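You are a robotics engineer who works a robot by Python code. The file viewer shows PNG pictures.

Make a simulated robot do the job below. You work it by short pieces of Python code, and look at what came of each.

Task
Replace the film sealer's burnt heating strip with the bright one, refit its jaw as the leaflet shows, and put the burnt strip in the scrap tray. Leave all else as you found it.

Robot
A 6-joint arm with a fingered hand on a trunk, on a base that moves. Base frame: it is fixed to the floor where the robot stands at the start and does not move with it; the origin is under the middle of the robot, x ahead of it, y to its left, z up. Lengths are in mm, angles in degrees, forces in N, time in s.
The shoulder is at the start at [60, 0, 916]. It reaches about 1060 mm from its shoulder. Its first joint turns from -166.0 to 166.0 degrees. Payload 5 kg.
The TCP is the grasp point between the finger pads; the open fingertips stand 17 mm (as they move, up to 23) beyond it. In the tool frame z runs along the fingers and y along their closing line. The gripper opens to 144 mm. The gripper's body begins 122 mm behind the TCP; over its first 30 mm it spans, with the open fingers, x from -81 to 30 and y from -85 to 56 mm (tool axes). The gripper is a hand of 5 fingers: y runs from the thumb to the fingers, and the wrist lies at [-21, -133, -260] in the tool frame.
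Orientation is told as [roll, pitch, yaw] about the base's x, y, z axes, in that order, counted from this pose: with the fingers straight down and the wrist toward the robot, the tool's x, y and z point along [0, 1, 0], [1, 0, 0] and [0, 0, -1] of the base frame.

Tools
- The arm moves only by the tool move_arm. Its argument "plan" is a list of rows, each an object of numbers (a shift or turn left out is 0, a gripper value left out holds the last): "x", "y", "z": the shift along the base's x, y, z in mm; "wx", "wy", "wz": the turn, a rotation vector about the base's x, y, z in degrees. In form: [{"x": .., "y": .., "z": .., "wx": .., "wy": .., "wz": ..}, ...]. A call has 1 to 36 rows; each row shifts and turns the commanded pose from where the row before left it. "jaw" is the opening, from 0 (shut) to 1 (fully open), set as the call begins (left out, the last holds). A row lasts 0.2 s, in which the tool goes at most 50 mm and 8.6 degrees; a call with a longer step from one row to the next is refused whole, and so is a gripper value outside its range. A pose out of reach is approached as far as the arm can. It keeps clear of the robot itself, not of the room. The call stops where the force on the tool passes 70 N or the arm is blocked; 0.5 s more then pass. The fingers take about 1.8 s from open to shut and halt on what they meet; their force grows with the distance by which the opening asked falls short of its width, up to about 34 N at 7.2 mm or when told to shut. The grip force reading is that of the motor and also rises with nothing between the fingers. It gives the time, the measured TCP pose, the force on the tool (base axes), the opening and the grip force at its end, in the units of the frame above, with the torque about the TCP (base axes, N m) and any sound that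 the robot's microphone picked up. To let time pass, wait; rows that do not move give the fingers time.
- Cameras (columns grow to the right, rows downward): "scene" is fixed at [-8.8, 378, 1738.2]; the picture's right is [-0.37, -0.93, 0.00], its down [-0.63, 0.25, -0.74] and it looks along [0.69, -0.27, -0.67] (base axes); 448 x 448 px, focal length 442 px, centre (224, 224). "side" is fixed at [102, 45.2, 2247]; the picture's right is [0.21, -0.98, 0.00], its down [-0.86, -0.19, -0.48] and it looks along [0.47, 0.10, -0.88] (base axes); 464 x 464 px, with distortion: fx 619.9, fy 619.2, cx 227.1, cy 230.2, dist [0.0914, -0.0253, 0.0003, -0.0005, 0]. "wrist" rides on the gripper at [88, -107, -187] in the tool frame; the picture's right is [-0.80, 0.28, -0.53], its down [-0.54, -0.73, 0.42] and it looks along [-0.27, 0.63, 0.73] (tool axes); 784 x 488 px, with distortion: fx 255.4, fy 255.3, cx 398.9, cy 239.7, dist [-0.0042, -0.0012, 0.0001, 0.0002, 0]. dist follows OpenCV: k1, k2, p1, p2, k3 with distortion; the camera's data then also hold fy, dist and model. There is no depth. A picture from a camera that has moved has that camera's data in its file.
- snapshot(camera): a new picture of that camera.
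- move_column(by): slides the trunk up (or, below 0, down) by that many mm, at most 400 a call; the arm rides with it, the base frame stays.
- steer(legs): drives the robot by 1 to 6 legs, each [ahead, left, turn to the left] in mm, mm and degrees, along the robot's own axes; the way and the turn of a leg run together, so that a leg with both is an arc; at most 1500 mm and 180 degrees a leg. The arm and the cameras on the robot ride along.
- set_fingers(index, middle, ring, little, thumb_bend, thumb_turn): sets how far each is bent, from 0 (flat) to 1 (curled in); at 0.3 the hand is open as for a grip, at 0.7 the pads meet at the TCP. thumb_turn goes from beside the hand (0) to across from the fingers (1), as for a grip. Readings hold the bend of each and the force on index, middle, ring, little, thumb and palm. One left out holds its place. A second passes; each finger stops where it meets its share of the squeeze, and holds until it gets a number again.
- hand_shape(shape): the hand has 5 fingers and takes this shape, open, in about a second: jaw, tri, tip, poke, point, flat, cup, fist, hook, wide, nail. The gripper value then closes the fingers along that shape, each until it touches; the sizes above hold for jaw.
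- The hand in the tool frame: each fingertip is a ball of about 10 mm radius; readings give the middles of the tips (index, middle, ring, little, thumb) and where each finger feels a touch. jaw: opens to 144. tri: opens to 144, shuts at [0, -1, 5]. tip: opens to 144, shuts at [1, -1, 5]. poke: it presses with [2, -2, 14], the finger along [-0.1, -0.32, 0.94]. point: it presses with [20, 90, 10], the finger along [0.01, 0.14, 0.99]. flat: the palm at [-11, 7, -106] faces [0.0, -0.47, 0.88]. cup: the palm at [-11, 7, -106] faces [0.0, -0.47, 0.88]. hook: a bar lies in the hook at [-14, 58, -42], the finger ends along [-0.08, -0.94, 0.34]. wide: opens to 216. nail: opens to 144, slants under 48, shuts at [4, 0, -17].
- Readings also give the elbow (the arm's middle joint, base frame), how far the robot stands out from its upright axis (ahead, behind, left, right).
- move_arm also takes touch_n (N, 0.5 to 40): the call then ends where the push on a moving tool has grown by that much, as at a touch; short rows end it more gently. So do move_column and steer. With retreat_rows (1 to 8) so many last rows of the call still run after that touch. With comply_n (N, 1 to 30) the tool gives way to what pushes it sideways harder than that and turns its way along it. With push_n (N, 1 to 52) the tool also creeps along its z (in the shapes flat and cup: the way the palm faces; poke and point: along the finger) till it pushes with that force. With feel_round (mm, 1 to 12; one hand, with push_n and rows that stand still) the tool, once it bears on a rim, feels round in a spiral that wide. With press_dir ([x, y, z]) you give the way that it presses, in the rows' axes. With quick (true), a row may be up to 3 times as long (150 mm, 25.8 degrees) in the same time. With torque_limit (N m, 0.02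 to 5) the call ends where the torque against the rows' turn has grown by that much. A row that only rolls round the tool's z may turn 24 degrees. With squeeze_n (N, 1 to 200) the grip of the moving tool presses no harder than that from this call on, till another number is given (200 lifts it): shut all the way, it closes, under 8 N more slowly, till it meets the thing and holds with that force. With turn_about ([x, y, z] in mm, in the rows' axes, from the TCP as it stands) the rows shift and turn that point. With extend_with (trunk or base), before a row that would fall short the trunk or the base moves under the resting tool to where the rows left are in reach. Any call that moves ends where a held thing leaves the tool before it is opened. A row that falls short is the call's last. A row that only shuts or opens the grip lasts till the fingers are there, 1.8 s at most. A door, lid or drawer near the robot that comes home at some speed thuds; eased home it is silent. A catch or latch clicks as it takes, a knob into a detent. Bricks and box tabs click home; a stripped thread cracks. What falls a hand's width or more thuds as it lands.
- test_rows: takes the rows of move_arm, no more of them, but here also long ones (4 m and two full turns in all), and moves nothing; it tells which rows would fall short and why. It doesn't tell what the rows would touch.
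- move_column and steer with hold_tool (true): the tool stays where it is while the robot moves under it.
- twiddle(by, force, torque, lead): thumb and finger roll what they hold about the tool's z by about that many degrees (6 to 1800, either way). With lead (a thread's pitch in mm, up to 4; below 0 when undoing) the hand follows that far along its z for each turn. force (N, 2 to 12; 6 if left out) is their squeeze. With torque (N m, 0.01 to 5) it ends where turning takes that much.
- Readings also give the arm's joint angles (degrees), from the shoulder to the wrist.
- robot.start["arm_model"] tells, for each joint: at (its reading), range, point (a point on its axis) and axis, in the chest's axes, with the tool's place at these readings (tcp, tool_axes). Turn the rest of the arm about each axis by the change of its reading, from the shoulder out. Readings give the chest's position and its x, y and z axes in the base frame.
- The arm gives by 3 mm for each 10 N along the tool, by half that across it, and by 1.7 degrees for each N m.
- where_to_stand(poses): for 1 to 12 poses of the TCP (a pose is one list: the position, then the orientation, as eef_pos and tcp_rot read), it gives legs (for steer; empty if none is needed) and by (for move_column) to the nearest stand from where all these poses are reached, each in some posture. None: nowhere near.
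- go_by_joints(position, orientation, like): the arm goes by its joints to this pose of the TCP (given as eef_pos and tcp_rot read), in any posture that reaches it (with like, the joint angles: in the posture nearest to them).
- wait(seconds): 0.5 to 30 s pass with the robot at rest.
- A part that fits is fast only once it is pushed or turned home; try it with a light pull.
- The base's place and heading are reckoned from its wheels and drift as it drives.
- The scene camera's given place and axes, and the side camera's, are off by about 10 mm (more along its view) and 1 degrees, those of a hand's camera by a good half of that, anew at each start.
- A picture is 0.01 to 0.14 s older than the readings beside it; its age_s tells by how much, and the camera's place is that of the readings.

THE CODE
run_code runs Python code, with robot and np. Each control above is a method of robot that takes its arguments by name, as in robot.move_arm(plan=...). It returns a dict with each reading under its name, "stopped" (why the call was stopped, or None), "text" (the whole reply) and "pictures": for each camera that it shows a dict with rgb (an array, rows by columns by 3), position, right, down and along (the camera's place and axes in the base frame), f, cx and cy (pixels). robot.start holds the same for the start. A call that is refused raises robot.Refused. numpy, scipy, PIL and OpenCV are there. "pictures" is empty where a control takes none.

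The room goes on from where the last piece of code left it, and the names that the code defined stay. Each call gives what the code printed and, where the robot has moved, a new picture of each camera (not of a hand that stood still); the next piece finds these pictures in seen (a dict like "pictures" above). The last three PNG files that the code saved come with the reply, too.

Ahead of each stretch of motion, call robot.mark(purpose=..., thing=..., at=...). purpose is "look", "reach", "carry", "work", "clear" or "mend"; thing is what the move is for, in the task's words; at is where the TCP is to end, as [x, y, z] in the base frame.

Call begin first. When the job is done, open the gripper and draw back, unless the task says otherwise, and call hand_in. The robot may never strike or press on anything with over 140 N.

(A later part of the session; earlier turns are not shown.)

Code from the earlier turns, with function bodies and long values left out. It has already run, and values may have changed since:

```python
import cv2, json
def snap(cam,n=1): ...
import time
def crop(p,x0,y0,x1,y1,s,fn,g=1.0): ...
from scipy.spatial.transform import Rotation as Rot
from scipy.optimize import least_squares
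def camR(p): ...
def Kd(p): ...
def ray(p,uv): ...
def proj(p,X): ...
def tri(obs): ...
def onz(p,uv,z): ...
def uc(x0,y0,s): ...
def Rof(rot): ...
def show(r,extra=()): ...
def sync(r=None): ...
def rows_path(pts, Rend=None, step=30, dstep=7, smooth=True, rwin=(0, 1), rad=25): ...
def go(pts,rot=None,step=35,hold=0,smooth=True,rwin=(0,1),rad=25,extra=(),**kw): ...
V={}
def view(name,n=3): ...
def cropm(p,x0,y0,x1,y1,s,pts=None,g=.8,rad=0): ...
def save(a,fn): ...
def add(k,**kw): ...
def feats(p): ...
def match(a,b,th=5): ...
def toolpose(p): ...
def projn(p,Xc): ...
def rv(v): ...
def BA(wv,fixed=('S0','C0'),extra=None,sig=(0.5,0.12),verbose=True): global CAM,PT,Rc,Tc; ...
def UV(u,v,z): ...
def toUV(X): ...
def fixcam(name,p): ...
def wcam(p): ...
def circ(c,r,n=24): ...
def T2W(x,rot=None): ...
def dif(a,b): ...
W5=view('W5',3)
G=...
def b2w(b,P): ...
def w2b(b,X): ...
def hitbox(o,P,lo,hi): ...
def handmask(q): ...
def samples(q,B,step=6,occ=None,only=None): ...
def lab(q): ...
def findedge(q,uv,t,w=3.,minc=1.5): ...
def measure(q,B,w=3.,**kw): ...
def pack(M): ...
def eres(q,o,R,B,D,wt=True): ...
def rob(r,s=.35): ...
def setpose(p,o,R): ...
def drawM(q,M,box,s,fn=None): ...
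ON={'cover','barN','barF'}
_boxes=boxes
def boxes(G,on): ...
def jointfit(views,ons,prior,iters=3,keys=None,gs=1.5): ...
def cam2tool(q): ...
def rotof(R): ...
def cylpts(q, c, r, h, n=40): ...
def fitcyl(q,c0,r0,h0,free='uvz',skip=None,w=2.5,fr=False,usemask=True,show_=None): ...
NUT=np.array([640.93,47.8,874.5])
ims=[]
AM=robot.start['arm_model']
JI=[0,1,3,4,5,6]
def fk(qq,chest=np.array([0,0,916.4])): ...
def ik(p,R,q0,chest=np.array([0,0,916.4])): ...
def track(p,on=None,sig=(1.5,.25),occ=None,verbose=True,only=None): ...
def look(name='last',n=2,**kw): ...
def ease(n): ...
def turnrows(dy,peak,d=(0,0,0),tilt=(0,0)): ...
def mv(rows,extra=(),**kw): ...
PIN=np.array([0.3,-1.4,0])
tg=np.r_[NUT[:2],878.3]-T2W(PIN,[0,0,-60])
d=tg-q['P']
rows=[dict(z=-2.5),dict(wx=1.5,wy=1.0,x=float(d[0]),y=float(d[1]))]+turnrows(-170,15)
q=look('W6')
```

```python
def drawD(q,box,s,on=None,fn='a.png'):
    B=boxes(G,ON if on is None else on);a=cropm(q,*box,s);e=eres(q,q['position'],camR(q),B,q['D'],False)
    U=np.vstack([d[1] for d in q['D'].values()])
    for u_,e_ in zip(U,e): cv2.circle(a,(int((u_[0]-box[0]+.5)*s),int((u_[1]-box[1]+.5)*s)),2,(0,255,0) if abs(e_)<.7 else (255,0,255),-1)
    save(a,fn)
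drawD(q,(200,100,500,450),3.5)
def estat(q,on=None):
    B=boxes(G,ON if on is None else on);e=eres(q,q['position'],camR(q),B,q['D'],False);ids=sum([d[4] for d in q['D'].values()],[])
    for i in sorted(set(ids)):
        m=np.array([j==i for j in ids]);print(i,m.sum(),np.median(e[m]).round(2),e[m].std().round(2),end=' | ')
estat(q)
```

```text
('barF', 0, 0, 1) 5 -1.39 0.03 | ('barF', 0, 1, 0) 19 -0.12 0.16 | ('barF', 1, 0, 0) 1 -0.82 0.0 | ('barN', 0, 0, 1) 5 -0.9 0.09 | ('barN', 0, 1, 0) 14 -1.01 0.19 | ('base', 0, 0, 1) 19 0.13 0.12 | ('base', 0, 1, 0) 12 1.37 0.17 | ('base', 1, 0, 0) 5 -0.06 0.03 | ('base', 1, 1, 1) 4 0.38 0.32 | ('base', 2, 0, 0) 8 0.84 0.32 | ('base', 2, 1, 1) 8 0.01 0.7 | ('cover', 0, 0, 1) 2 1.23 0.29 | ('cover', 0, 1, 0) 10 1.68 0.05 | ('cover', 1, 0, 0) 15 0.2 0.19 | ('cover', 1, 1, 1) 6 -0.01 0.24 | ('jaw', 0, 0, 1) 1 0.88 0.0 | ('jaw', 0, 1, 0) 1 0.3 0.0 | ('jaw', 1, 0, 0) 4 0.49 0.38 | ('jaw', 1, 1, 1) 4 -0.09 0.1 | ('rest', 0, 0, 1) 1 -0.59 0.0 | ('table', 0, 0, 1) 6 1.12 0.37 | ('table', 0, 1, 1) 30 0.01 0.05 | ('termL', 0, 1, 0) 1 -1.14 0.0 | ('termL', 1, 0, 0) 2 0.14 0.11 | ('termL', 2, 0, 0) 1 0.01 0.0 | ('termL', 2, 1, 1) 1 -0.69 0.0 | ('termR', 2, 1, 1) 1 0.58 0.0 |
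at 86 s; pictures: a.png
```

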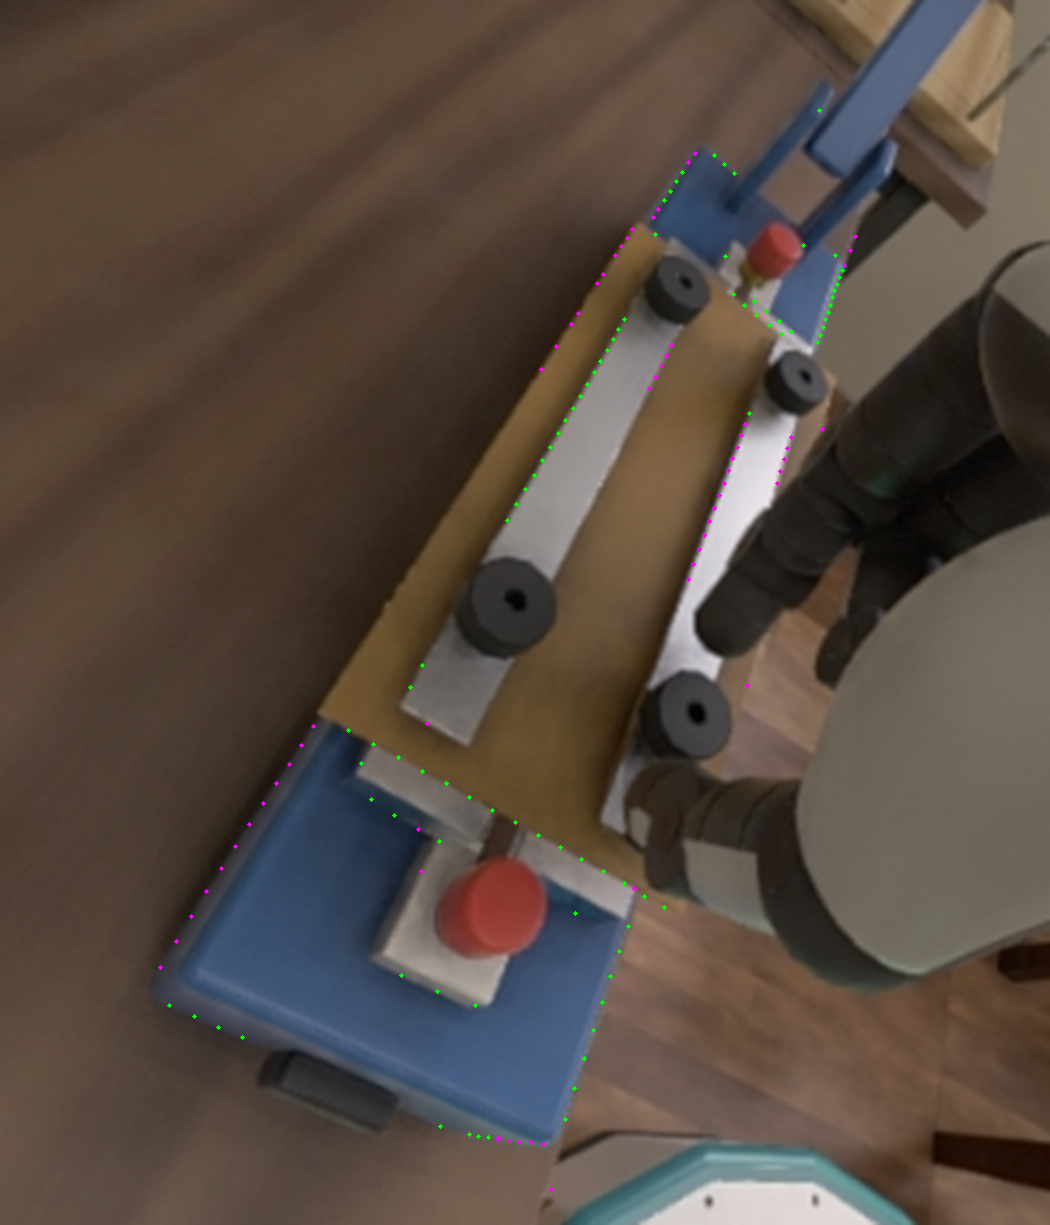

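```python
G.update(brad=2.5,jrad=1.,trad=1.,tabrad=2.)
RADK={'base':'brad','jaw':'jrad','termL':'trad','termR':'trad'}
def boxes(G,on):
    B=_boxes(G,on);b=B['table'];b[0][2]=G['zt']-G['tthk']
    return {k:tuple(b)+(G[RADK[k]] if k in RADK else 0.,) for k,b in B.items()}
def eres(q,o,R,B,D,wt=True):
    out=[]
    for nm,(fr,uv,n,wg,ids) in D.items():
        b=B[nm];P=np.array(b[0])+fr*(np.array(b[1])-np.array(b[0]))
        if len(b)>4 and b[4]!=0:
            sg=(fr==1)*1.-(fr==0);P=P-b[4]*sg;ob=w2b(b,o);nn=np.cross(1-np.abs(sg),P-ob);nn/=np.linalg.norm(nn,axis=1)[:,None]
            P=P+b[4]*nn*np.sign((nn*sg).sum(1))[:,None]
        out.append(((projn(q,(b2w(b,P)-o)@R)-uv)*n).sum(1)*(wg if wt else 1))
    return np.concatenate(out) if out else np.zeros(0)
del G['tabrad']
G.update(bu0=-160,bu1=210.3,bv0=-44.3,bv1=44.3,bz=840.3,nv0=-35.5,nv1=-18,fv0=18.5,fv1=36)
views=['W0','W1','W2','W3','W4','W5','W6']
prior={}
for v in views:
    q=wcam(V[v]);prior[v]=(q['position'],camR(q),(.7,.08))
t=time.time();jointfit(views,{v:ON for v in views},prior,iters=3);print(time.time()-t)
for v in ['W0','W3','W4','W6']:
    q=track(V[v]);estat(q);print();print('nut',*fitcyl(q,NUT,11,10,'uv',usemask=False))
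```

```text
W0 [-0.47 -0.32 -0.54 -0.07  0.04  0.02] 353 mad 0.1
W1 [ 0.49  0.29 -0.2   0.02 -0.03  0.02] 269 mad 0.1
W2 [ 0.45  0.57 -0.33 -0.03  0.01 -0.03] 279 mad 0.1
W3 [-0.8  -0.93  0.22  0.08 -0.   -0.02] 233 mad 0.11
W4 [-0.11 -0.04  1.17  0.01 -0.07  0.01] 205 mad 0.11
W5 [-0.62  0.12 -0.14 -0.01 -0.06 -0.01] 188 mad 0.12
W6 [ 0.05 -0.42 -0.62  0.01  0.1  -0.  ] 164 mad 0.15
{'zt': 782.98, 'bu0': -159.92, 'bu1': 210.94, 'bv0': -44.46, 'bv1': 45.67, 'bz': 840.66, 'ju': 113.93, 'jv': 35.76, 'jz': 856.28, 'tu': 142.66, 'tv': 12.58, 'tz': 849.21, 'cu0': -107.63, 'cu1': 108.27, 'cv0': -49.7, 'cv1': 50.97, 'cz': 854.87, 'nu0': -98.71, 'nu1': 99.3, 'nv0': -33.82, 'nv1': -18.55, 'fu0': -98.8, 'fu1': 99.3, 'fv0': 19.62, 'fv1': 35.58, 'rz': 861.45, 'ru0': -459.02, 'ru1': -240.44, 'rv0': -34.21, 'rv1': 5.26, 'rpz': 785.04, 'rth': -0.05, 'tv0': -74.43, 'tv1': 272.65, 'tth': 0.02, 'yu0': -512.88, 'yu1': -206.0, 'yv0': 75.0, 'yv1': 173.07, 'yz': 812.99, 'yth': -0.02, 'sth': 0.04, 'tthk': 27.19, 'brad': 4.47, 'jrad': 1.59, 'trad': 1.13}
95.12401556968689
  track uv [ -50.45 -157.82  993.02] rot [-0.02  0.07  0.05] vs read [-0.61 -0.48 -0.58] n 349 mad 0.09 out 0.05
('barF', 0, 0, 0) 21 0.87 0.17 | ('barF', 0, 1, 1) 20 0.02 0.06 | ('barF', 1, 0, 0) 1 0.03 0.0 | ('barN', 0, 0, 0) 21 0.16 0.09 | ('barN', 0, 1, 1) 18 0.07 0.06 | ('barN', 1, 0, 0) 1 0.04 0.0 | ('base', 0, 0, 0) 56 -0.01 0.19 | ('base', 0, 1, 1) 7 0.0 0.05 | ('base', 1, 0, 0) 5 -0.15 0.39 | ('base', 2, 0, 1) 8 0.04 0.18 | ('cover', 0, 0, 0) 34 -0.18 0.08 | ('cover', 0, 1, 1) 23 -0.04 0.07 | ('cover', 1, 0, 0) 3 0.04 0.08 | ('jaw', 0, 1, 1) 1 0.07 0.0 | ('jaw', 1, 0, 0) 3 0.19 0.05 | ('jaw', 2, 0, 1) 1 0.42 0.0 | ('rest', 0, 0, 0) 13 0.18 0.28 | ('rest', 1, 1, 0) 1 -0.07 0.0 | ('table', 0, 0, 0) 30 0.06 0.24 | ('table',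 0, 1, 1) 50 -0.03 0.09 | ('termL', 0, 0, 0) 3 -0.13 0.02 | ('termL', 1, 0, 0) 3 -0.42 0.25 | ('termL', 1, 1, 1) 1 0.19 0.0 | ('termL', 2, 0, 1) 1 0.13 0.0 | ('termL', 2, 1, 0) 1 -1.68 0.0 | ('tray', 0, 1, 1) 23 -0.01 0.06 | 
nut [641.19  47.99 874.5   11.    10.  ] 40 0.06606675078945642
  track uv [-70.67 -27.18 876.43] rot [ 0.19  0.22 29.26] vs read [-0.8  -0.81  0.13] n 225 mad 0.09 out 0.01
('barF', 0, 1, 1) 2 -0.08 0.01 | ('barN', 0, 1, 1) 4 0.1 0.05 | ('base', 0, 0, 0) 39 0.09 0.13 | ('base', 0, 1, 1) 5 0.07 0.18 | ('base', 1, 0, 1) 14 0.1 0.16 | ('base', 1, 1, 1) 3 0.02 0.1 | ('base', 2, 0, 0) 2 -0.03 0.02 | ('base', 2, 1, 0) 8 -0.18 0.11 | ('cover', 0, 0, 0) 12 -0.09 0.1 | ('cover', 0, 1, 1) 4 -0.2 0.04 | ('cover', 1, 0, 0) 3 -0.12 0.05 | ('cover', 1, 1, 1) 2 -0.13 0.07 | ('jaw', 0, 0, 0) 1 0.17 0.0 | ('jaw', 0, 1, 1) 2 0.53 0.43 | ('jaw', 1, 1, 1) 4 0.02 0.07 | ('jaw', 2, 0, 1) 1 0.06 0.0 | ('rest', 0, 0, 0) 16 0.02 0.15 | ('rest', 1, 1, 0) 1 0.07 0.0 | ('table', 0, 0, 0) 39 0.01 0.23 | ('table', 0, 1, 1) 27 -0.03 0.11 | ('termL', 0, 0, 0) 3 -0.07 0.01 | ('termL', 1, 0, 0) 3 -0.19 0.04 | ('termL', 1, 1, 1) 1 -0.04 0.0 | ('termL', 2, 0, 1) 1 0.08 0.0 | ('termL', 2, 1, 0) 1 1.16 0.0 | ('termR', 0, 0, 0) 1 -0.16 0.0 | ('termR', 2, 1, 0) 1 -0.65 0.0 | ('tray', 0, 1, 1) 25 -0.04 0.04 | 
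nut [641.28  47.92 874.5   11.    10.  ] 40 0.06907611740263872
  track uv [-70.31 -25.5  877.72] rot [-1.43 -0.76 98.41] vs read [0.04 0.   1.32] n 194 mad 0.1 out 0.01
('barF', 0, 1, 1) 10 0.01 0.09 | ('barN', 0, 1, 1) 13 -0.18 0.08 | ('base', 0, 0, 0) 27 0.07 0.11 | ('base', 1, 0, 1) 8 -0.01 0.09 | ('base', 2, 0, 0) 7 -0.03 0.08 | ('cover', 0, 0, 0) 25 0.0 0.1 | ('cover', 0, 1, 1) 11 0.13 0.09 | ('cover', 1, 0, 1) 2 -0.17 0.05 | ('jaw', 1, 0, 1) 2 0.23 0.0 | ('rest', 0, 0, 0) 17 0.0 0.25 | ('rest', 1, 1, 0) 1 0.69 0.0 | ('table', 0, 0, 0) 32 -0.04 0.28 | ('table', 0, 1, 1) 11 -0.06 0.13 | ('termL', 0, 0, 0) 2 0.18 0.02 | ('termL', 2, 0, 0) 1 -0.13 0.0 | ('tray', 0, 1, 1) 18 -0.01 0.07 | ('tray', 1, 0, 1) 7 -0.07 0.11 | 
nut [642.06  48.03 874.5   11.    10.  ] 37 0.24801181840632774
  track uv [-67.36 -27.36 879.56] rot [ -1.05  -2.62 -59.57] vs read [-0.15 -0.48 -0.14] n 164 mad 0.15 out 0.09
('barF', 0, 0, 1) 20 -0.17 0.17 | ('barN', 0, 0, 1) 5 -0.39 0.05 | ('base', 0, 0, 1) 12 -0.13 0.13 | ('base', 0, 1, 0) 12 0.06 0.23 | ('base', 1, 0, 0) 5 -0.13 0.04 | ('base', 1, 1, 1) 4 0.39 0.18 | ('base', 2, 0, 0) 6 0.22 0.11 | ('base', 2, 1, 1) 6 -0.6 0.46 | ('cover', 0, 0, 1) 2 0.54 0.4 | ('cover', 0, 1, 0) 34 0.16 0.09 | ('cover', 1, 0, 0) 2 0.22 0.01 | ('cover', 1, 1, 1) 2 -0.08 0.06 | ('jaw', 0, 1, 0) 1 -0.14 0.0 | ('jaw', 1, 0, 0) 4 1.49 0.39 | ('jaw', 1, 1, 1) 4 0.21 0.11 | ('jaw', 2, 0, 0) 1 0.64 0.0 | ('rest', 0, 0, 1) 1 0.82 0.0 | ('rest', 0, 1, 0) 1 -0.64 0.0 | ('table', 0, 0, 1) 5 0.77 0.85 | ('table', 0, 1, 1) 30 0.0 0.05 | ('termL', 0, 1, 0) 1 -1.4 0.0 | ('termL', 1, 0, 0) 3 0.44 0.06 | ('termL', 2, 0, 0) 1 0.1 0.0 | ('termL', 2, 1, 1) 1 -0.93 0.0 | ('termR', 2, 1, 1) 1 0.1 0.0 | 
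nut [641.81  47.98 874.5   11.    10.  ] 36 0.18096150118118695
at 86 s; pictures: none, as the robot has not moved
```

```python
G.update(jz=854.,cz=855.,rz=858.7,nv0=-35.3,nv1=-18,fv0=19,fv1=36.3,cv1=50.8)
_samples=samples
def samples(q,B,**kw): return [s_ for s_ in _samples(q,B,**kw) if not s_[0].startswith('bar') or kw.get('only')]
NUT=np.array([641.2,47.95,874.5])
def corr_rows(q,P,R,n=1):
    d=np.array(P)-q['P'];w_=Rot.from_matrix(R@q['Rt'].T).as_rotvec(degrees=True)
    return [dict(x=float(d[0]/n),y=float(d[1]/n),z=float(d[2]/n),wx=float(w_[0]/n),wy=float(w_[1]/n),wz=float(w_[2]/n))]*n
def meanF(r):
    return np.array(r.get('mean force',r['wrist_force']),float)
q=track(V['W6'])
tg=np.r_[NUT[:2],878.3]-T2W(PIN,[0,0,-60])
r=mv(corr_rows(q,tg,Rof([0,0,-60]),2))
Z=[dict(x=0.)]
dp=T2W(PIN,[0,0,-60])-T2W(PIN,[0,0,100])
r=mv(Z+turnrows(160,12,d=dp+[0,0,.4])+[dict(z=1.8)]+Z*2,jaw=0,squeeze_n=12,extra=['fingertips']);q=look('W7')
def nutz(q,c,r=11,h=10):
    c_=proj(q,c);return fitcyl(q,c,r,h,'z',lambda uv,f:abs(uv[1]-c_[1]-2)>6,usemask=False)
print(nutz(q,NUT+[0,0,1]))
save(cropm(q,340,240,460,350,8,fitcyl.U,g=.6),'a.png')
```

```text
track uv [-67.32 -27.61 879.53] rot [ -0.99  -2.63 -59.59] vs read [-0.34 -0.64 -0.17] n 154 mad 0.12 out 0.08
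t 86.7 pos [640.9, 47.2, 878.3] rot [0.1, -0.1, -60.0] F [-0.2, 0.7, 0.1] M [-0.02, 0.0, 0.01] open 32.5 ff 0.1 [0.1, 0.0, 0.0, 0.1, 0.1, 0.1] stop None
   > joints allow a turn about the tool's z of: [80.0, -60.0]
t 91.8 pos [642.4, 48.3, 879.0] rot [0.0, 0.2, 99.6] F [1.3, -1.3, -1.3] M [-0.05, -0.06, 0.03] open 16.6 ff 12.0 [9.3, 0.0, 0.1, 0.1, 10.5, 0.0] stop None
   > mean force: [1.2, -1.02, -2.2]
   > touch: [[1.1, 10.1, 5.9], -, -, -, [-0.9, -12.4, 6.3]]
   > joints allow a turn about the tool's z of: [90.0, -20.0]
   fingertips [[1.4, 16.7, 5.6], [-11.4, -3.0, -83.7], [-35.4, -6.2, -92.7], [-51.7, -7.3, -100.2], [0.0, -20.4, 4.0]]
  track uv [-70.08 -25.65 879.87] rot [-0.16  0.27 99.73] vs read [-0.18  0.62  0.87] n 182 mad 0.07 out 0.02
(array([641.2 ,  47.95, 875.98,  11.  ,  10.  ]), 14, np.float64(0.22004355485080226))
at 92 s; pictures: scene, wrist, side, a.png
```

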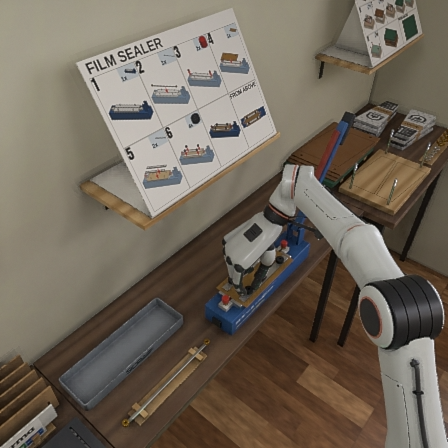

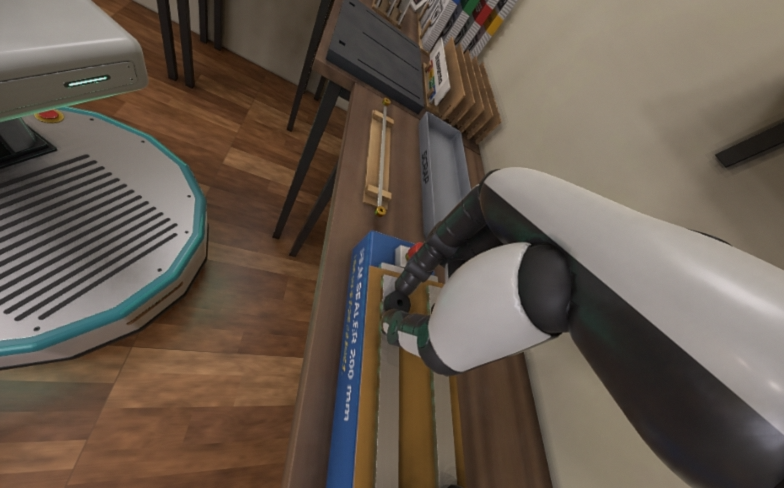

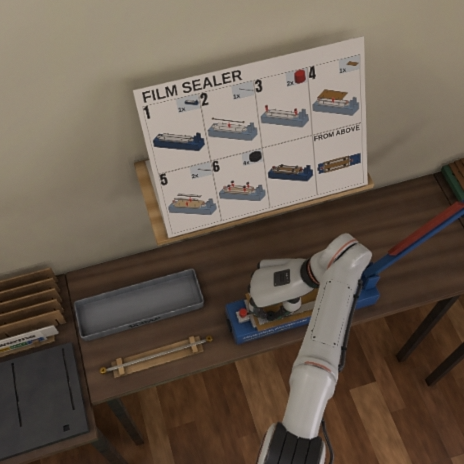

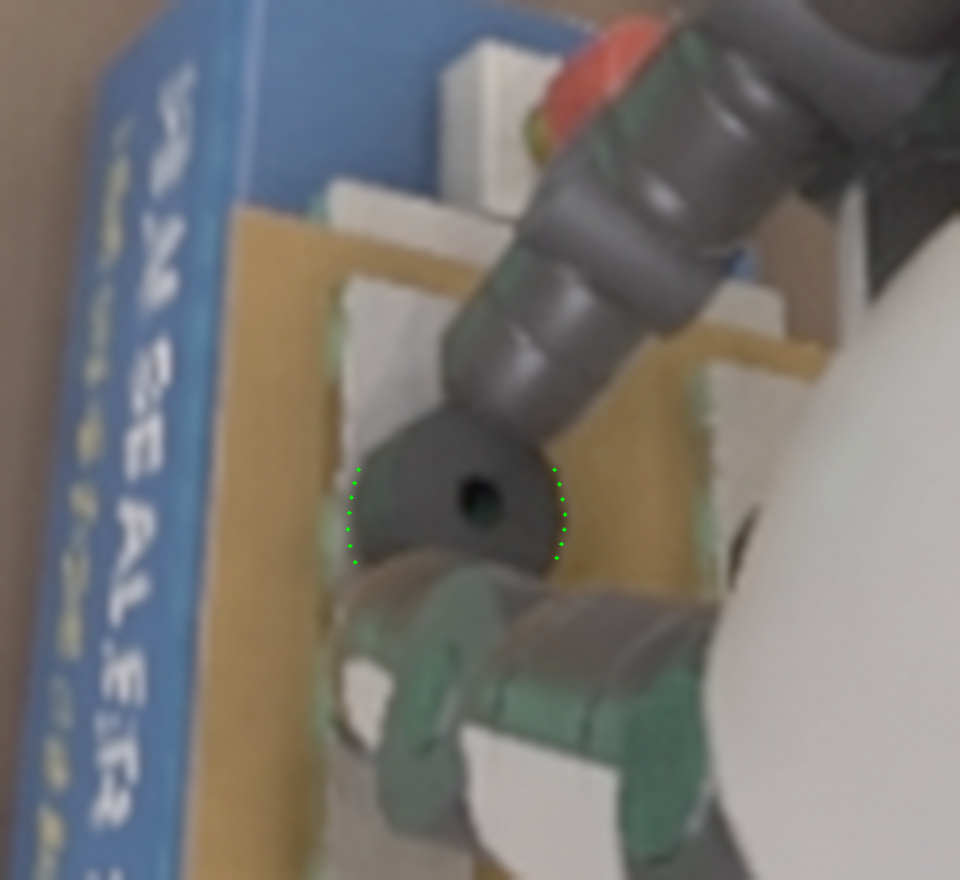

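```python
import io,contextlib
def quiet(f,*a,**k):
    with contextlib.redirect_stdout(io.StringIO()): return f(*a,**k)
def brief(r,tag=''):
    msg=[l for l in r['text'].split('\n') if any(w_ in l.lower() for w_ in('sound','heard','click','thud','crack','stop','short','left the'))]
    print(tag,'t',r['t'],'uv',toUV(r['eef_pos']),r['tcp_rot'],'F',meanF(r),'M',r['moment'],'open',r['opening'],r['stopped'],msg)
def mq(rows,tag='',**kw):
    r=quiet(mv,rows,**kw);brief(r,tag);return r
def back(y0,y1,dz,jaw=.215):
    dp=T2W(PIN,[0,0,y0])-T2W(PIN,[0,0,y1])
    return mq(Z+turnrows(y1-y0,16,d=dp+[0,0,dz]),'back',jaw=jaw)
def undo(y0,y1,pull=2.2,pitch=1.,d0=(0,0,0)):
    dp=T2W(PIN,[0,0,y0])-T2W(PIN,[0,0,y1])
    r=mq(Z+turnrows(y1-y0,12,d=dp+d0+np.array([0,0,pitch*(y1-y0)/360]))+[dict(z=pull)]+Z*2,'undo',jaw=0,squeeze_n=12)
    return r
pull=1.8;tot=480
for i in range(4):
    r=back(100,-60,-pull)
    if r['stopped']: break
    pull=2.2;r=undo(-60,100,pull);tot+=160
    q=look();print(tot,nutz(q,NUT+[0,0,tot/360]))
    if r['stopped'] or meanF(r)[2]>-1.5: break
save(cropm(q,340,240,460,350,8,fitcyl.U,g=.6),'a.png')
```

```text
back t 96.3 uv [-68.81 -26.5  878.5 ] [0.2, 0.0, -59.9] F [0.3 0.1 0.7] M [0.03, -0.03, -0.02] open 30.5 None []
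undo t 101.2 uv [-69.24 -26.26 878.6 ] [0.0, -0.2, 99.9] F [ 2.72  0.11 -2.45] M [-0.01, -0.01, -0.02] open 18.9 None []
  track uv [-69.77 -26.1  879.23] rot [-0.15 -0.14 99.96] vs read [-0.12  0.53  0.63] n 178 mad 0.09 out 0.02
640 (array([641.2 ,  47.95, 876.19,  11.  ,  10.  ]), 14, np.float64(0.26926066014303157))
back t 105.7 uv [-68.38 -26.97 879.4 ] [0.0, 0.0, -59.9] F [ 0.1  0.1 -0.5] M [-0.01, 0.02, 0.03] open 31.4 None []
undo t 110.8 uv [-69.62 -24.67 877.7 ] [0.1, 0.1, 100.1] F [ 2.58  2.83 -4.13] M [0.03, 0.02, 0.01] open 19.1 None []
  track uv [-69.77 -25.99 879.62] rot [ -0.13   0.15 100.22] vs read [-1.23 -0.51  1.92] n 176 mad 0.09 out 0.02
800 (array([641.2 ,  47.95, 876.66,  11.  ,  10.  ]), 14, np.float64(0.17942644810061256))
back t 116.3 uv [-67.09 -27.12 878.8 ] [0.0, -0.1, -60.2] F [ 0.9  0.  -0.8] M [0.04, 0.04, 0.02] open 30.3 None []
undo t 121.2 uv [-69.88 -25.56 879.8 ] [-0.3, -0.1, 100.1] F [ 1.94  2.2  -1.71] M [0.05, -0.03, 0.0] open 17.9 None []
  track uv [-69.74 -25.62 879.74] rot [ -0.36  -0.06 100.2 ] vs read [ 0.02 -0.16 -0.06] n 177 mad 0.08 out 0.02
960 (array([641.2 ,  47.95, 876.95,  11.  ,  10.  ]), 14, np.float64(0.20431242620936402))
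back t 125.7 uv [-67.12 -26.76 879.7 ] [-0.1, -0.2, -60.0] F [-0.3 -0.4 -0.5] M [-0.04, -0.02, 0.01] open 30.6 None []
undo t 130.8 uv [-68.88 -25.2  880.  ] [-0.1, -0.1, 100.1] F [ 1.69  5.65 -2.06] M [0.03, -0.04, 0.01] open 14.3 None []
  track uv [-69.92 -25.79 880.26] rot [ -0.27  -0.07 100.15] vs read [-1.02  0.62  0.26] n 179 mad 0.08 out 0.03
1120 (array([641.2 ,  47.95, 877.32,  11.  ,  10.  ]), 14, np.float64(0.23711494536462344))
at 131 s; pictures: scene, wrist, side, a.png
```

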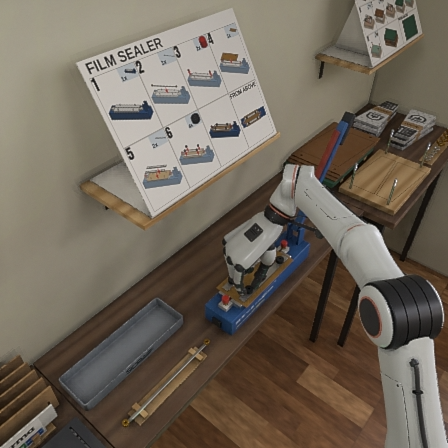

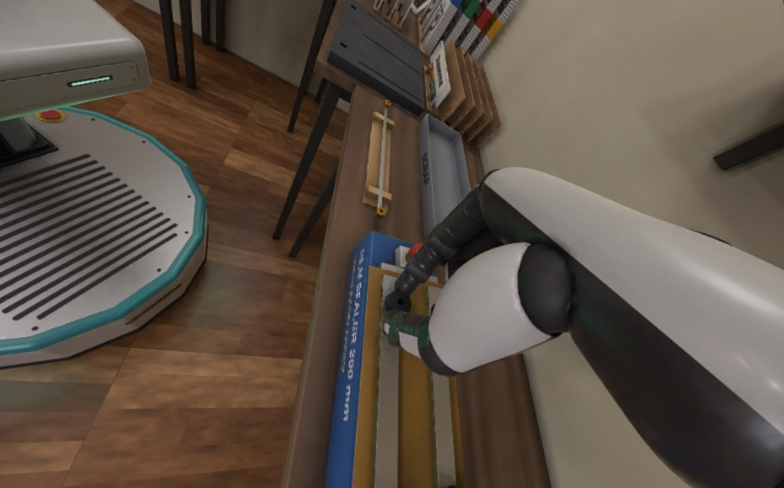

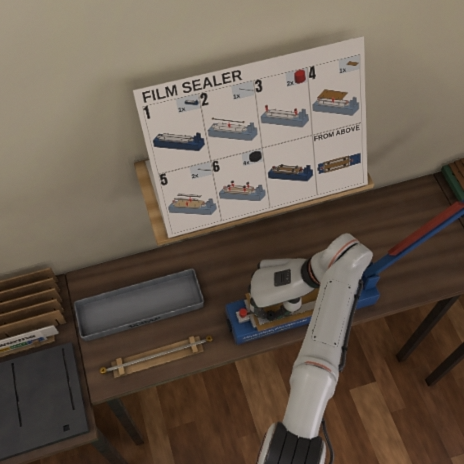

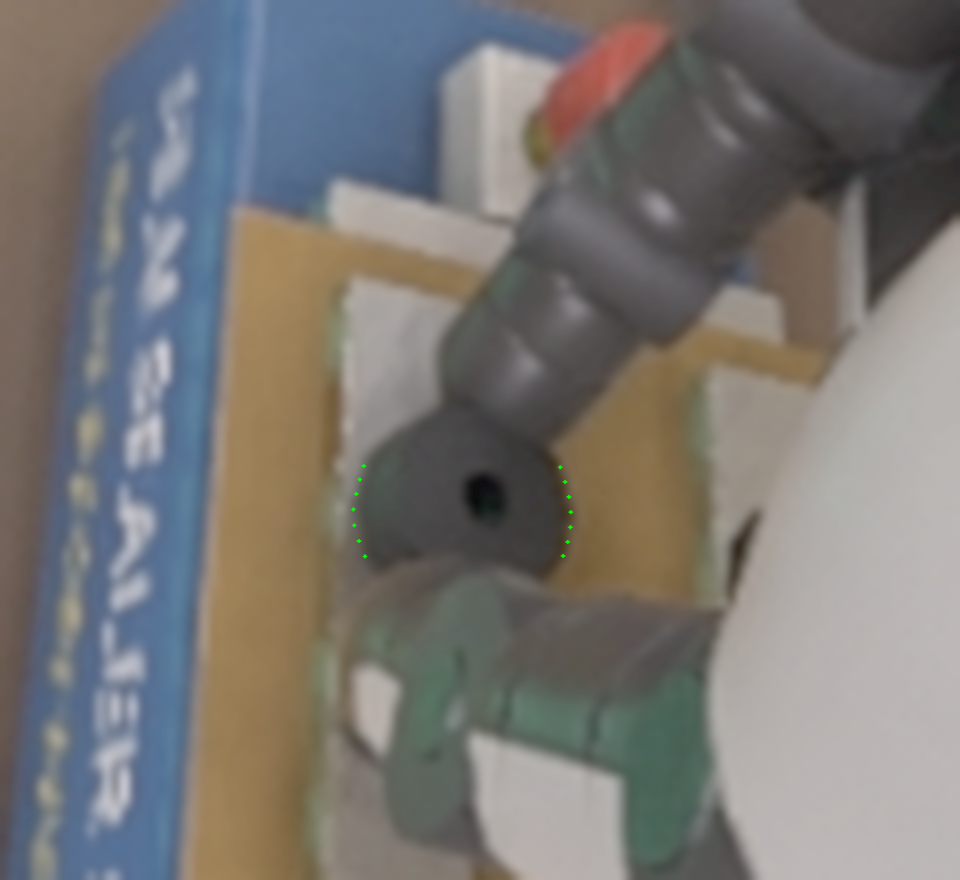

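```python
def undo_loop(n,y0,y1,c,d0=(0,0,0)):
    global tot,r,q
    for i in range(n):
        r=back(y1,y0,-pull)
        if r['stopped']: break
        r=undo(y0,y1,pull,pitch=.8,d0=d0 if i==0 else (0,0,0));tot+=y1-y0
        q=look();print(tot,nutz(q,c+[0,0,.8*tot/360])[0][2].round(2),r['finger forces'])
        if r['stopped'] or meanF(r)[2]>-1.3: break
undo_loop(4,-60,100,NUT,d0=(.4,.5,.4))
save(cropm(q,340,240,460,350,8,fitcyl.U,g=.6),'a.png')
```

```text
back t 136.2 uv [-66.68 -28.03 879.  ] [0.3, 0.0, -60.2] F [0.2 0.1 0. ] M [0.02, 0.0, -0.03] open 31.5 None []
undo t 141.3 uv [-68.96 -24.93 880.  ] [-0.3, 0.0, 99.9] F [ 1.97  4.91 -4.64] M [0.06, 0.02, -0.02] open 14.2 None []
  track uv [-69.52 -25.92 880.84] rot [-0.45  0.06 99.99] vs read [-1.14  0.    0.84] n 179 mad 0.09 out 0.03
1280 877.53 [11.7, 0.0, 0.0, 0.1, 7.9, 0.1]
back t 147.1 uv [-67.02 -28.42 881.5 ] [0.0, 0.0, -60.3] F [-0.4  0.2  1.2] M [-0.01, -0.01, -0.02] open 32.2 None []
undo t 152.6 uv [-68.69 -25.88 882.4 ] [-0.2, 0.1, 99.9] F [1.4  4.77 0.37] M [0.07, -0.03, -0.02] open 13.9 None []
  track uv [-69.48 -26.53 882.76] rot [-0.32  0.11 99.82] vs read [-0.95  0.37  0.36] n 183 mad 0.08 out 0.03
1440 878.03 [13.0, 0.1, 0.1, 0.0, 8.5, 0.1]
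at 153 s; pictures: scene, wrist, side, a.png
```

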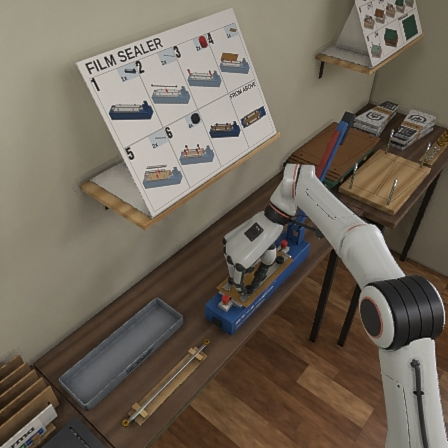

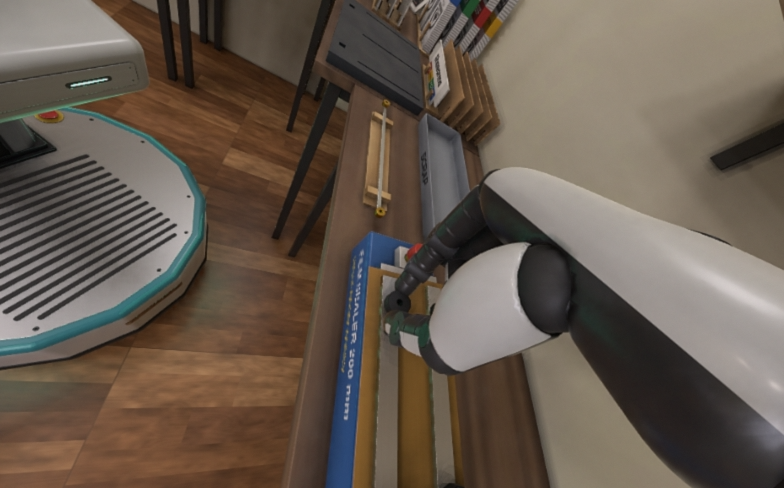

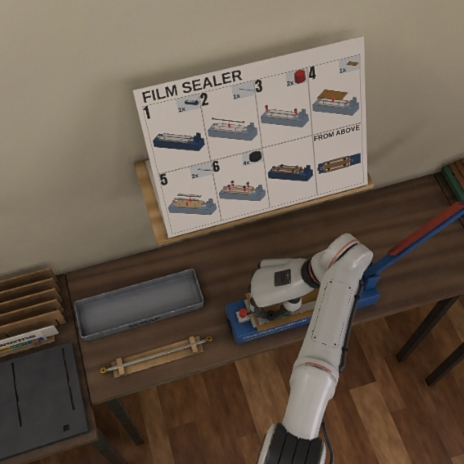

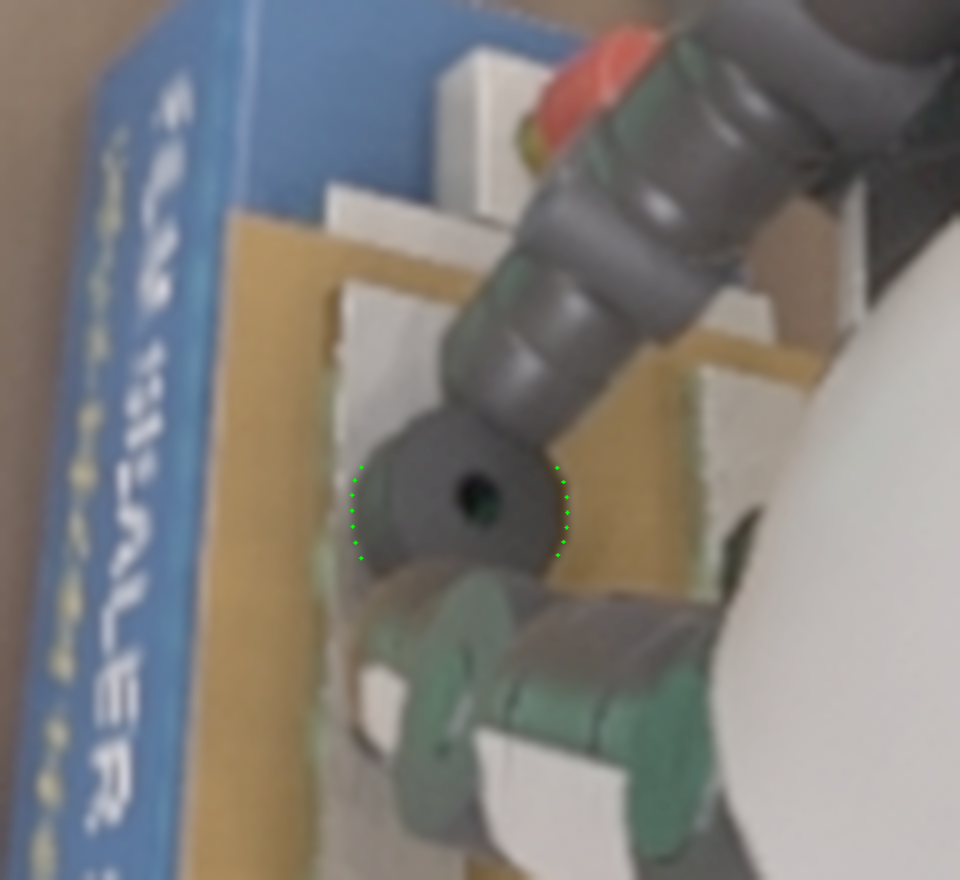

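```python
print(r['fingertips'],r.get('touch'))
r=mv([dict(z=1.25)]*2+Z*2,touch_n=8,extra=['fingertips']);q=look();print(nutz(q,NUT+[0,0,4.5]))
save(cropm(q,340,240,460,350,8,fitcyl.U,g=.6),'a.png')
```

```text
[[1.1, 17.1, 5.5], [-11.8, -2.8, -82.6], [-34.8, -6.0, -92.7], [-52.6, -7.5, -99.8], [-2.1, -20.2, 4.3]] [[0.8, 9.7, 7.5], None, None, None, [-1.6, -10.8, 4.6]]
t 153.6 pos [642.0, 48.4, 884.6] rot [-0.3, 0.0, 99.9] F [-0.2, 3.9, -0.6] M [0.08, 0.0, 0.01] open 14.3 ff 11.9 [12.7, 0.0, 0.0, 0.1, 8.3, 0.0] stop None
   > mean force: [-0.4, 3.65, -0.96]
   > touch: [[1.4, 8.9, 6.7], -, -, -, [-1.3, -12.0, 5.0]]
   > joints allow a turn about the tool's z of: [90.0, -20.0]
   fingertips [[1.3, 15.5, 6.1], [-11.8, -2.8, -82.6], [-34.8, -6.0, -92.7], [-52.6, -7.5, -99.8], [-0.9, -20.4, 4.4]]
  track uv [-69.32 -26.9  885.03] rot [-0.36 -0.   99.9 ] vs read [-0.5  -0.75  0.43] n 182 mad 0.08 out 0.03
(array([641.2 ,  47.95, 878.46,  11.  ,  10.  ]), 14, np.float64(0.19238732244200854))
at 154 s; pictures: scene, wrist, side, a.png
```

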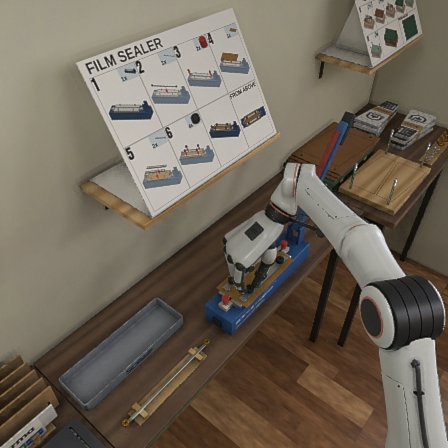

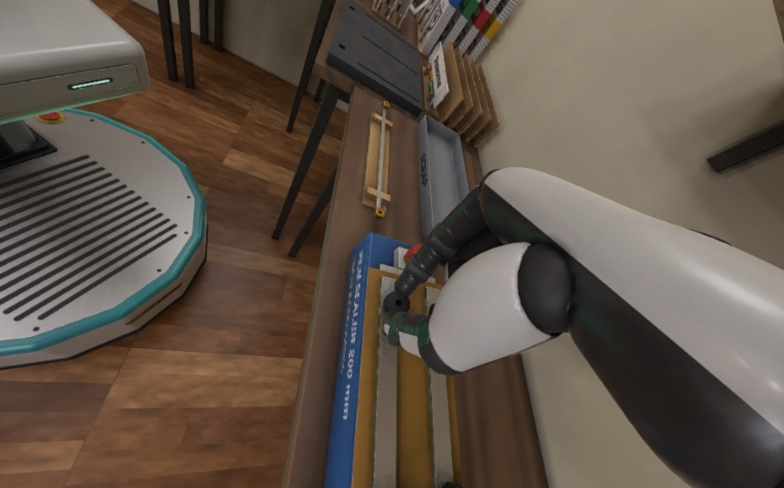

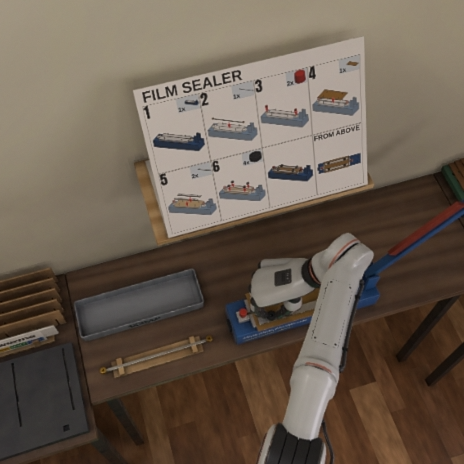

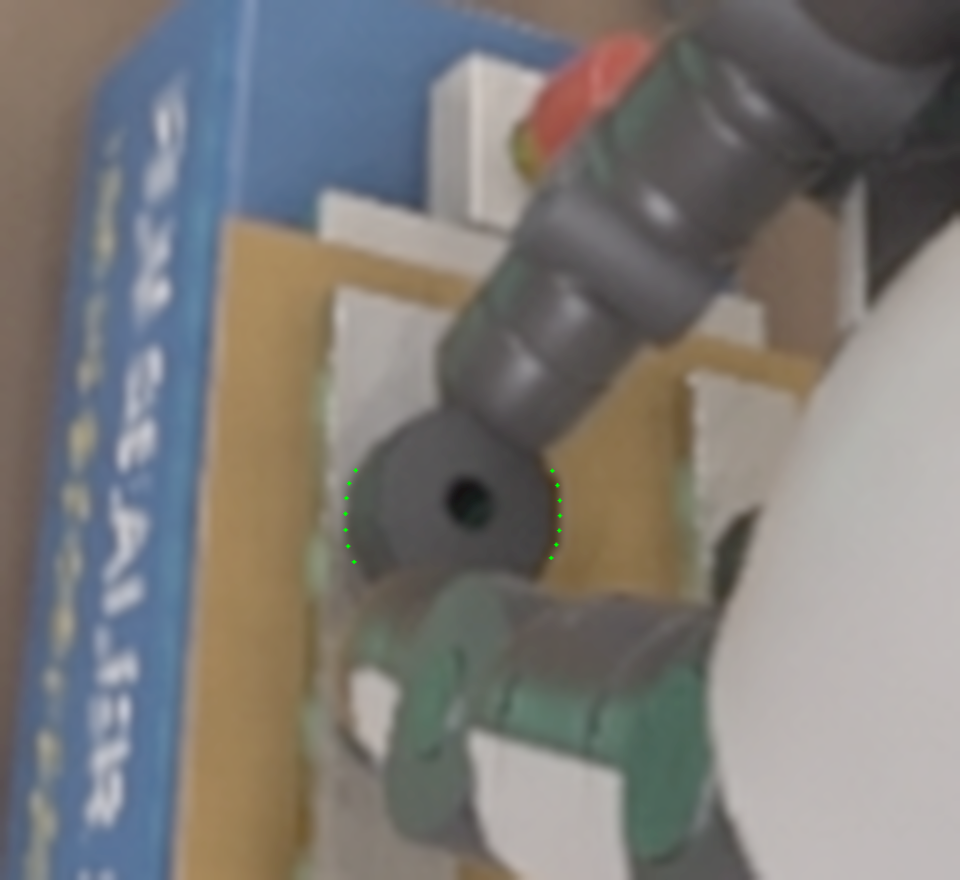

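```python
BIAS={}
def unloaded(q,r):
    F=meanF(r) if 'mean force' in r else np.zeros(3); return q['P']-F*np.array([.15,.15,.3])
def stroke(c,z,y1,kind,pre=(),post=(),peak=12,learn=True,**kw):
    # turn about the upright axis through c to yaw y1, ending at height z
    global q,r
    y0=rotof(q['Rt'])[2];tg=np.r_[c[:2],z]-T2W(PIN,[0,0,y1]);key=(kind,round(y0/20),round(y1/20))
    d=tg-unloaded(q,r)-BIAS.get(key,0)
    tl=Rot.from_matrix(Rof([0,0,y0])@q['Rt'].T).as_rotvec(degrees=True)
    pre=[dict(x_) for x_ in pre]
    if np.linalg.norm(tl[:2])>.5 and kind=='back': pre=pre+[dict(wx=float(tl[0]),wy=float(tl[1]))]
    d=d-np.sum([[x_.get(k,0) for k in 'xyz'] for x_ in pre],0) if pre else d
    r=mq(pre+turnrows(y1-y0,peak,d=d)+list(post),kind,**kw);q=look(verbose=False)
    ex=np.sum([[x_.get(k,0) for k in 'xyz'] for x_ in post],0) if post else 0
    e=unloaded(q,r)-tg-ex
    if learn and not r['stopped']: BIAS[key]=BIAS.get(key,0)+.5*np.clip(e,-1.5,1.5)
    print('      err',e,'true z',q['P'][2].round(1),'mad',np.median(np.abs(eres(q,q['position'],camR(q),boxes(G,ON),q['D'],False))).round(2))
    return r
PIN=np.array([0.3,-1.6,0])
def undo_loop(n,y0,y1,c,zmin=877.8,pull=2.2,first=True):
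    global tot,r,q
    for i in range(n):
        z=max(zmin,c[2]+.8*tot/360-.5)
        if first or i>0:
            stroke(c,z,y0,'back',pre=Z,peak=16,jaw=.215)
            if r['stopped']: return False
        stroke(c,max(zmin,c[2]+.8*(tot+y1-y0)/360-.5),y1,'undo',pre=Z,post=([dict(z=pull)] if pull else [])+Z*2,jaw=0,squeeze_n=12);tot+=y1-y0
        nz=nutz(q,c+[0,0,.8*tot/360])[0][2];print('  turned',tot,'nut rise',(nz-c[2]).round(2),r['finger forces'])
        if r['stopped'] or (pull and meanF(r)[2]>-1.3): return True
print(undo_loop(3,-60,100,NUT))
save(cropm(q,340,240,460,350,8,fitcyl.U,g=.6),'a.png')
```

```text
back t 158.3 uv [-68.33 -26.88 877.9 ] [0.1, 0.0, -60.0] F [0.1 0.7 0.4] M [-0.02, -0.01, 0.02] open 32.6 None []
      err [ 0.79 -0.   -0.1 ] true z 877.7 mad 0.13
undo t 163.6 uv [-69.41 -26.97 879.6 ] [-0.2, -0.1, 100.0] F [ 1.55 -0.22 -0.32] M [0.0, -0.05, 0.0] open 16.9 None []
      err [-0.99 -0.76  0.85] true z 880.8 mad 0.07
  turned 1600 nut rise 4.02 [10.2, 0.1, 0.1, 0.0, 10.4, 0.1]
True
at 164 s; pictures: scene, wrist, side, a.png
```

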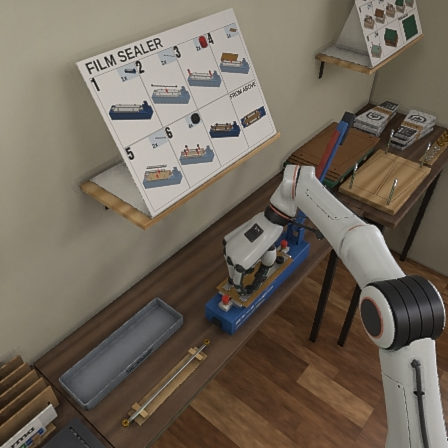

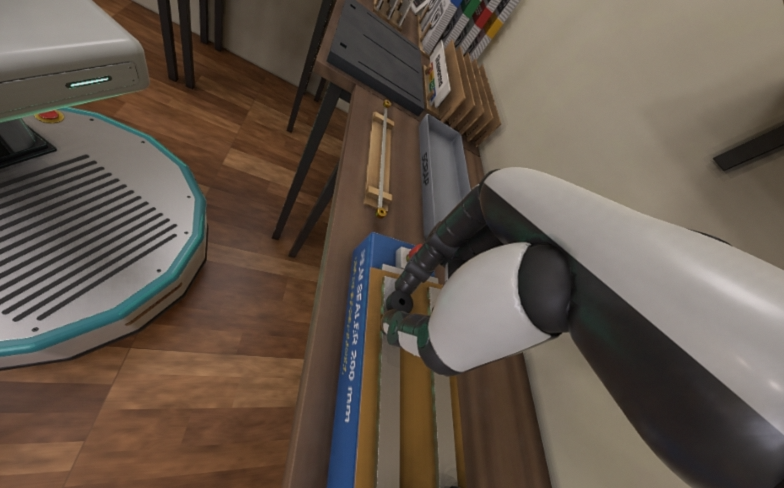

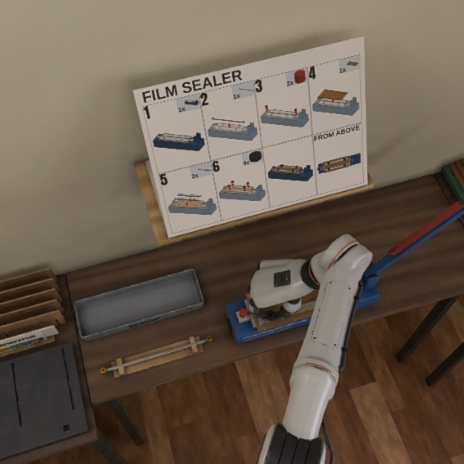

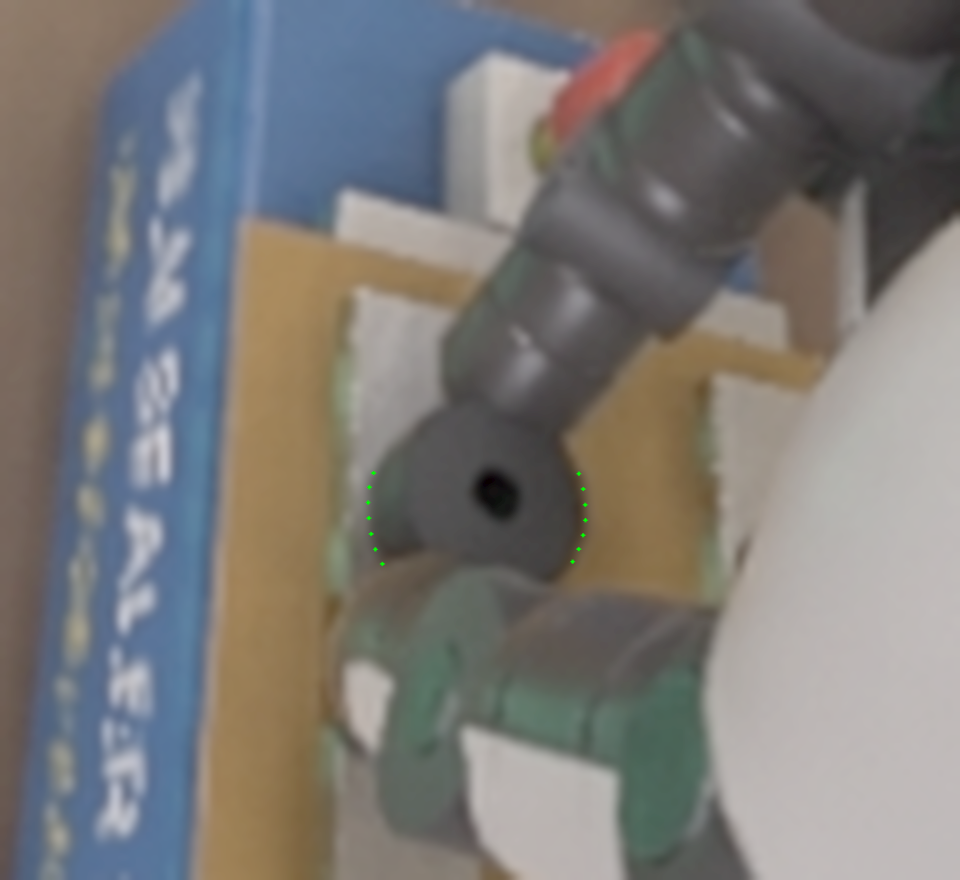

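```python
r=mv([dict(z=2.)]*2+Z*2,touch_n=6,extra=['fingertips']);q=look('W8');print(nutz(q,NUT+[0,0,9]))
save(cropm(q,340,240,460,350,8,fitcyl.U,g=.6),'a.png')
```

```text
t 164.5 pos [640.6, 47.9, 884.3] rot [-0.2, 0.0, 99.8] F [0.3, 0.4, -0.8] M [-0.03, -0.01, -0.03] open 17.0 ff 11.8 [10.2, 0.1, 0.0, 0.0, 10.2, 0.1] stop None
   > mean force: [0.0, 0.4, 0.34]
   > touch: [[0.7, 9.8, 4.6], -, -, -, [-0.4, -12.3, 4.6]]
   > joints allow a turn about the tool's z of: [90.0, -20.0]
   fingertips [[0.4, 17.5, 6.1], [-12.2, -2.6, -83.1], [-37.2, -5.8, -92.8], [-51.9, -6.3, -99.9], [0.1, -19.7, 3.6]]
  track uv [-70.65 -27.98 884.47] rot [-0.31  0.02 99.91] vs read [-0.69  0.39  0.17] n 182 mad 0.08 out 0.02
(array([641.2 ,  47.95, 880.2 ,  11.  ,  10.  ]), 13, np.float64(0.28429190936301213))
at 165 s; pictures: scene, wrist, side, a.png
```

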